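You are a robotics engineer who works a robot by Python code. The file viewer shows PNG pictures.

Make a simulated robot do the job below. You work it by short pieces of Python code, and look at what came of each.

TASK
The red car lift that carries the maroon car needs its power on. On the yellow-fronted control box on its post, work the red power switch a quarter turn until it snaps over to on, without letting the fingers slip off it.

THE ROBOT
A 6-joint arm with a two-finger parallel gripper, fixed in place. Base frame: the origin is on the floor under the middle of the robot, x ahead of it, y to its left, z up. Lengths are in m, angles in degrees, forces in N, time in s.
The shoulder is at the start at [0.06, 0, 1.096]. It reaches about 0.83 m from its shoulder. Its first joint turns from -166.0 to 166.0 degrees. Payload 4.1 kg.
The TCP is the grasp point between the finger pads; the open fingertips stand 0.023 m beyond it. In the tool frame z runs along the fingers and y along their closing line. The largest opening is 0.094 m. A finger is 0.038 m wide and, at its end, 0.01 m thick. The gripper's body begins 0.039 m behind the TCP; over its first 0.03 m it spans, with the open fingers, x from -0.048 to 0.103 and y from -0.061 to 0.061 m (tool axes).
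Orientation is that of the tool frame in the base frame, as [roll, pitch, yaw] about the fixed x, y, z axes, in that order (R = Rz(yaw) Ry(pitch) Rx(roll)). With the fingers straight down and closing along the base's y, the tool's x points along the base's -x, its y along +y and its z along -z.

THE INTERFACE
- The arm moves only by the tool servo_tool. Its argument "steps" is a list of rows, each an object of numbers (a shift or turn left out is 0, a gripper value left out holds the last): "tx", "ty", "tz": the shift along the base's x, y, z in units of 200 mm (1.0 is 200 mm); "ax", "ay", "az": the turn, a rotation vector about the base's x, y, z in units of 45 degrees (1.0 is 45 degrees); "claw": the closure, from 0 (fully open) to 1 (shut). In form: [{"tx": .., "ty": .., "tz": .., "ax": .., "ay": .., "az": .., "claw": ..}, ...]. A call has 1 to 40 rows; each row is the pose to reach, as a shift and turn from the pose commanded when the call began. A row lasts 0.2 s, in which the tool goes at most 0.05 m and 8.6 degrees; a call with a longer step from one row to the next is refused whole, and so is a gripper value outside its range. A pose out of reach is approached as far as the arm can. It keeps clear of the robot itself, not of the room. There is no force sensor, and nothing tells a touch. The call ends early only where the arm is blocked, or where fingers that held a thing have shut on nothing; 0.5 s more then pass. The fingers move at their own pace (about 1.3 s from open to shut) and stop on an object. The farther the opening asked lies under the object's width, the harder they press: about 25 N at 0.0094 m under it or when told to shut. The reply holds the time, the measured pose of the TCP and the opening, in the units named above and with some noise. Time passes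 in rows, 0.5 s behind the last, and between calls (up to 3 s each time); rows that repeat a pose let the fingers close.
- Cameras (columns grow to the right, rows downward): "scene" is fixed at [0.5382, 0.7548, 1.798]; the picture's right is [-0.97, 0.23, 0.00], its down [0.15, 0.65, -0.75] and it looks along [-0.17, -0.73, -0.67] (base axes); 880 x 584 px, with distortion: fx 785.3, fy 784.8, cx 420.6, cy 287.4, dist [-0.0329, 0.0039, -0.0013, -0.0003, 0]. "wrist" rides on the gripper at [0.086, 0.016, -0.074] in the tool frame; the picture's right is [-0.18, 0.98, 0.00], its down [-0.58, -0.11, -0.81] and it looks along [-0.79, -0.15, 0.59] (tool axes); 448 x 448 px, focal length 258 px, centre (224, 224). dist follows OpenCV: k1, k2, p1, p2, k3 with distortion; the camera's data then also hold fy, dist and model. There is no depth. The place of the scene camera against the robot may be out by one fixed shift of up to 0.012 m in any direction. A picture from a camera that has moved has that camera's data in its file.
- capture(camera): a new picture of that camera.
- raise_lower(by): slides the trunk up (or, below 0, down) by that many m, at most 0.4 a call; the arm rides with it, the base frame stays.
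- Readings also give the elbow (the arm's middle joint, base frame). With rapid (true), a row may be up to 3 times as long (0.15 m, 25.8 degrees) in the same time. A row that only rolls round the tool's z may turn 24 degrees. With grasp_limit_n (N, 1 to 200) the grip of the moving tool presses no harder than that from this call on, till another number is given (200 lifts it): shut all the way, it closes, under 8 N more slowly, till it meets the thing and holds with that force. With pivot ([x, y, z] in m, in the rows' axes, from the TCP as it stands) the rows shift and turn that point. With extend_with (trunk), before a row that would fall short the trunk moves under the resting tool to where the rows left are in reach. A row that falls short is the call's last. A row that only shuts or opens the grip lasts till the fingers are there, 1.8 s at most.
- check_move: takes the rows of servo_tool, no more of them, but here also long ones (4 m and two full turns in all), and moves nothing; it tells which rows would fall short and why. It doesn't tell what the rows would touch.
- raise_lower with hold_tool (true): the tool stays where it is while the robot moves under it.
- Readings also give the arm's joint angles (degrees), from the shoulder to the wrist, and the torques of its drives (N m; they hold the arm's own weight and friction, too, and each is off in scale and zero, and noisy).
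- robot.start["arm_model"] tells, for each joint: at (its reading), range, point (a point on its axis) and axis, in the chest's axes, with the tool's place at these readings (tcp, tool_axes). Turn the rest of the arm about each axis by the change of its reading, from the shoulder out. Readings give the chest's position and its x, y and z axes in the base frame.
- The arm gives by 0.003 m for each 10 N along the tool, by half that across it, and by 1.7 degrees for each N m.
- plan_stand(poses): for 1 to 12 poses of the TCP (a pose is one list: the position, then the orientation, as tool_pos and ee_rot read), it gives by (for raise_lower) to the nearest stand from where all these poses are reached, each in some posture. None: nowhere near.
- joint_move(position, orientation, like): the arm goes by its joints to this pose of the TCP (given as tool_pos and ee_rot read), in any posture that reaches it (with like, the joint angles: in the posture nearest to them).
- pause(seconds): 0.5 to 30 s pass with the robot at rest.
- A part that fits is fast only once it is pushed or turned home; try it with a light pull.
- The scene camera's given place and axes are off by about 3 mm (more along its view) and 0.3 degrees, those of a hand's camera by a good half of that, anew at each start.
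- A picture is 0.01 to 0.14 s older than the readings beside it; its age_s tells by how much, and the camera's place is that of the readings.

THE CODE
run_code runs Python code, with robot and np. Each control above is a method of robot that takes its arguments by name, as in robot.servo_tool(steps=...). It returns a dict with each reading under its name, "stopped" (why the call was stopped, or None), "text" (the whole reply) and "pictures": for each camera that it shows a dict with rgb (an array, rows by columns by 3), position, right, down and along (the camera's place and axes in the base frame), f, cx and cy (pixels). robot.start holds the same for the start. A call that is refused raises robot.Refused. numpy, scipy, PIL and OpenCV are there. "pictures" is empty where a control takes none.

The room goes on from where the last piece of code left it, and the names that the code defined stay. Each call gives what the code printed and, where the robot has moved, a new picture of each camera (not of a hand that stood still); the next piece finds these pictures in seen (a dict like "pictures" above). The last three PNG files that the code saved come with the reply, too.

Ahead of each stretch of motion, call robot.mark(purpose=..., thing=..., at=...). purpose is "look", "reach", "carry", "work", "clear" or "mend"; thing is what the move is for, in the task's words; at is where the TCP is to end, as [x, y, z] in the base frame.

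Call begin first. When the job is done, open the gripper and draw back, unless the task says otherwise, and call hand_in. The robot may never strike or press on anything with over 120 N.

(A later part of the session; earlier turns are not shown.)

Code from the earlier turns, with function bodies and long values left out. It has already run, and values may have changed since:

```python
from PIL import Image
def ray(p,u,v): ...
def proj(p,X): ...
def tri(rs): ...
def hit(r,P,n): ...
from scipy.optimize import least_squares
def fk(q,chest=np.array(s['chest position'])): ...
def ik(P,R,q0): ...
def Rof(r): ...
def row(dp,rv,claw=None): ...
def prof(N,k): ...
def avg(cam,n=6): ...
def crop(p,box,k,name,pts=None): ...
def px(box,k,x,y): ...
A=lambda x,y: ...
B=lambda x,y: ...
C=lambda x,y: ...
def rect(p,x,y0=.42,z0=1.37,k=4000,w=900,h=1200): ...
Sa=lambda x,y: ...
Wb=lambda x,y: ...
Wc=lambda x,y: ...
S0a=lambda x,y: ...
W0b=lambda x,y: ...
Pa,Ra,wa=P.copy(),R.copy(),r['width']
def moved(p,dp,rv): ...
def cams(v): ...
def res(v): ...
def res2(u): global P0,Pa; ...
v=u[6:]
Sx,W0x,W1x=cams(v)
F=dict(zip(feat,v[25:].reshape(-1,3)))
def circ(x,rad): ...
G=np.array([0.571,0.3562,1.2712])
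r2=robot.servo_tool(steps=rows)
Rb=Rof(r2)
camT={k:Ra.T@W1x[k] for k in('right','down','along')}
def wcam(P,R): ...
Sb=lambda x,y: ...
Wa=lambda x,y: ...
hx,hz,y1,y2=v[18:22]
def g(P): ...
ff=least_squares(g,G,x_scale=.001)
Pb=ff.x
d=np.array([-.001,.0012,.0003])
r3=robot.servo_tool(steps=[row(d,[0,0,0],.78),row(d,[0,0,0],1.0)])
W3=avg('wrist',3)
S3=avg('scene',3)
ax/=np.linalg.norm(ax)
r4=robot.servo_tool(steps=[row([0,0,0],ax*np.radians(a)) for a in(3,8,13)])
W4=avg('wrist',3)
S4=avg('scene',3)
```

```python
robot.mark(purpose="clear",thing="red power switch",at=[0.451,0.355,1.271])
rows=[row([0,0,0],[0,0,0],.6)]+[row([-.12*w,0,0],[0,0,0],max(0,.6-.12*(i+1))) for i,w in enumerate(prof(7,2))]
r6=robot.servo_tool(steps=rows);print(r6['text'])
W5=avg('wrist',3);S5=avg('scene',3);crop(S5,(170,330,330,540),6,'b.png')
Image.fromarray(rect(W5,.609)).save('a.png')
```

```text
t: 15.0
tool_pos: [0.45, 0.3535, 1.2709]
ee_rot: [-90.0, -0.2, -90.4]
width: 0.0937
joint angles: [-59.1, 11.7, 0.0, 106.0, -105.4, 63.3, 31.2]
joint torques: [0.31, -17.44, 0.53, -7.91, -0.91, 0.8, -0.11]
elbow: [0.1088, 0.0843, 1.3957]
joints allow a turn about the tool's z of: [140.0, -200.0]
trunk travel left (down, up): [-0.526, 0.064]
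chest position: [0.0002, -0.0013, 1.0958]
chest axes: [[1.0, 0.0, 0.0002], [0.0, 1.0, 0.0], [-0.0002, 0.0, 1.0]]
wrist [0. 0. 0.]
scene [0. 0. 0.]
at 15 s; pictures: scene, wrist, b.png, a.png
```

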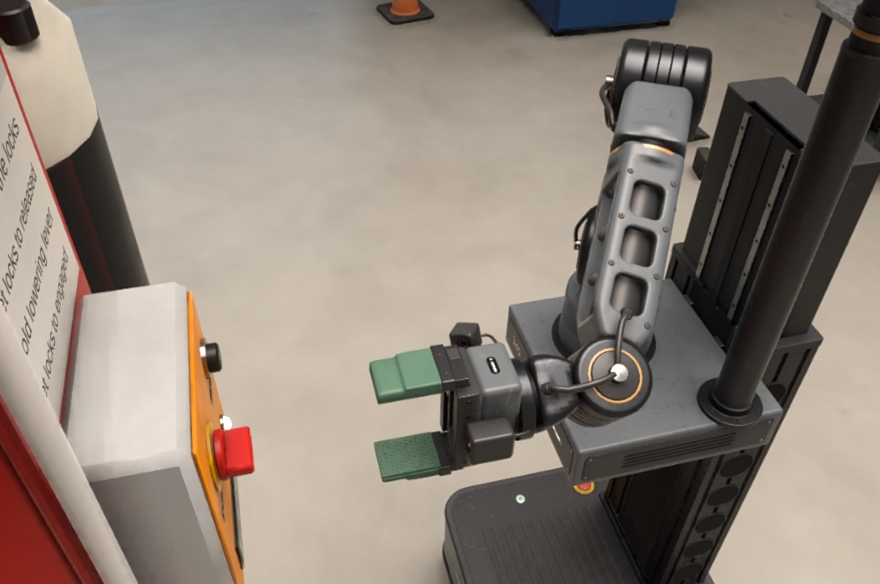

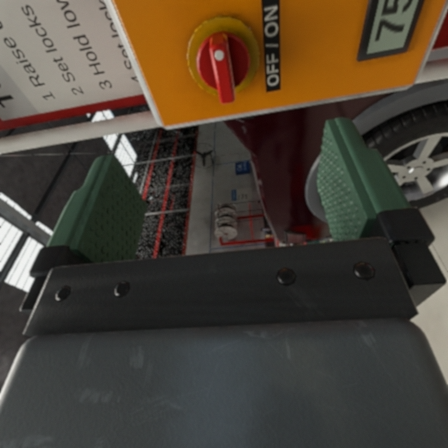

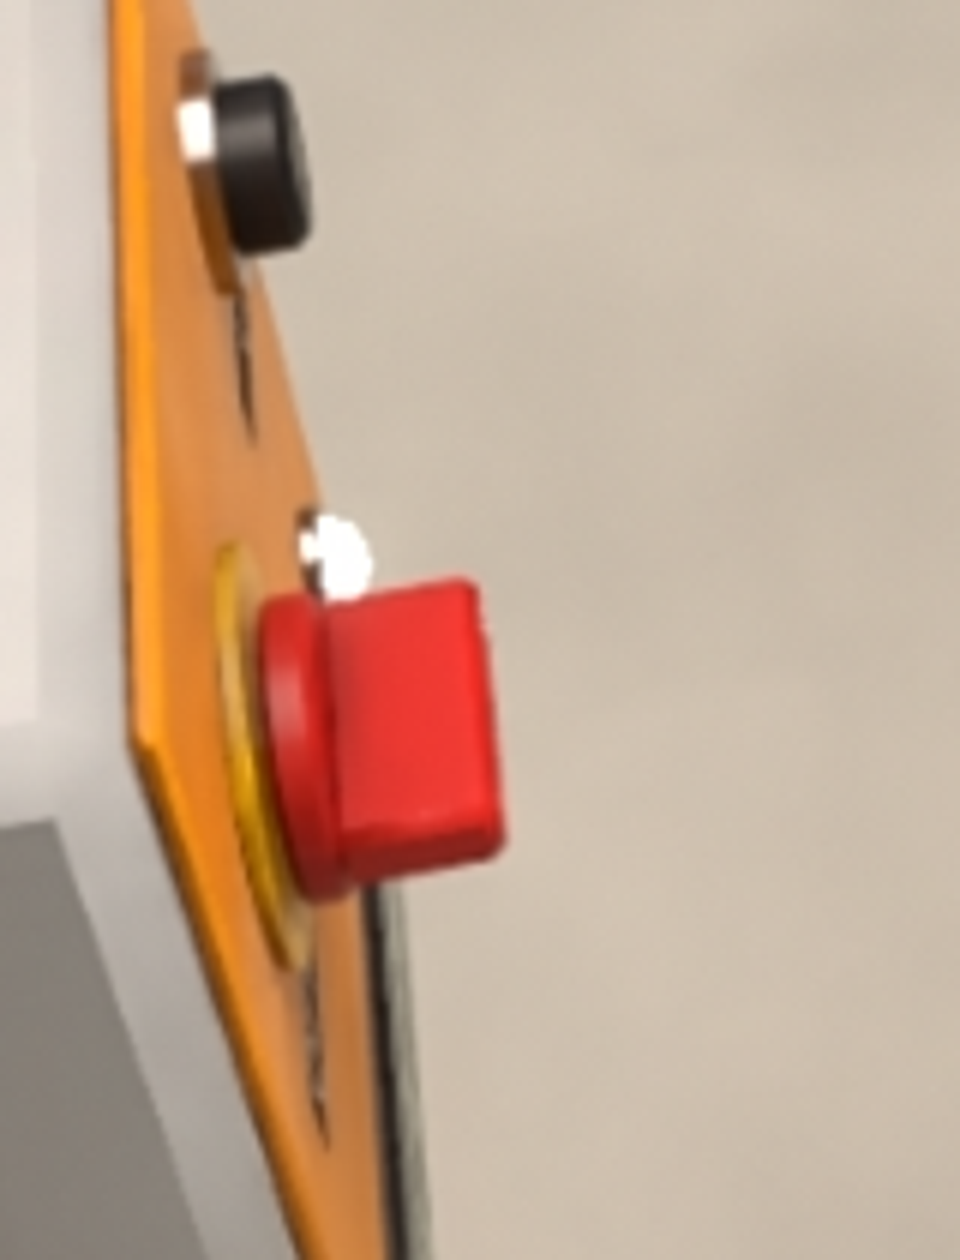

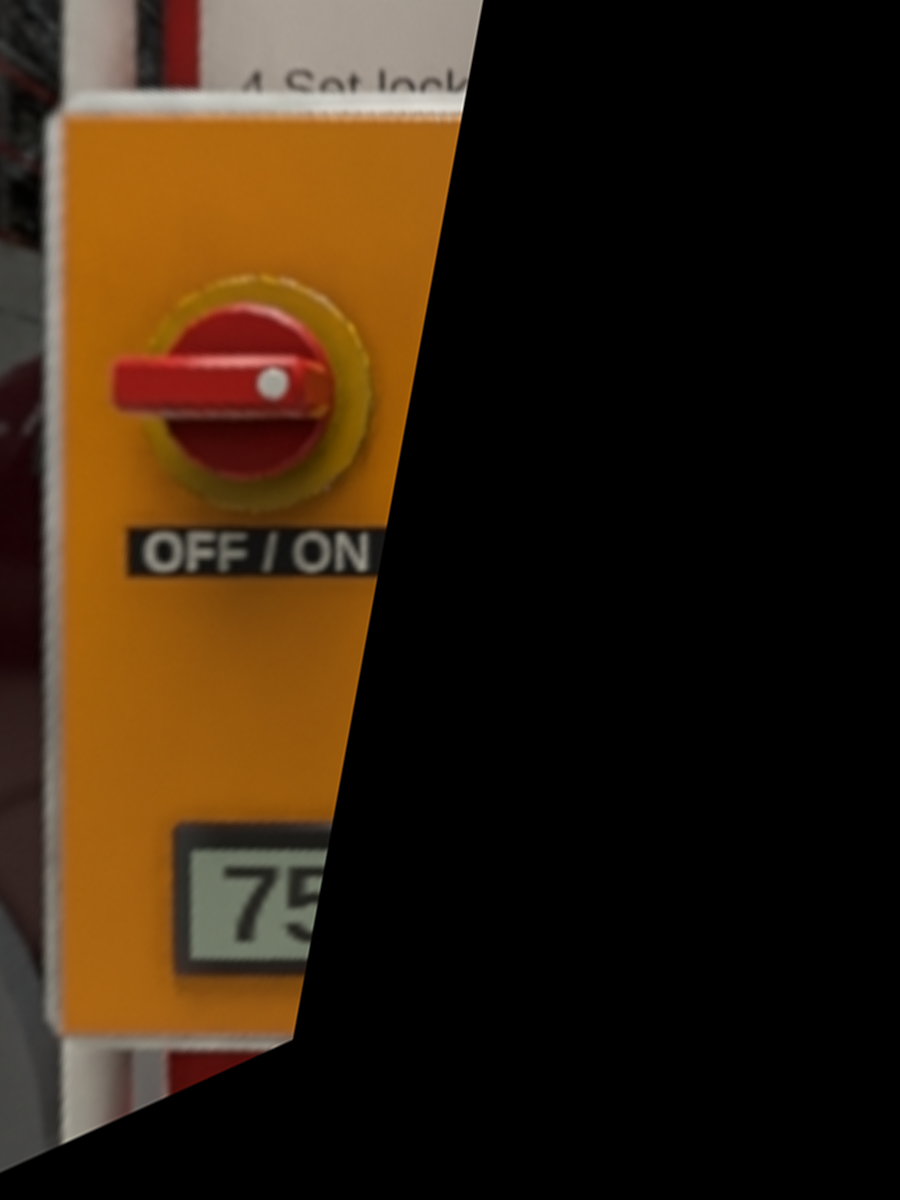

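Request:
hand_in()

```text
Handed in.
```

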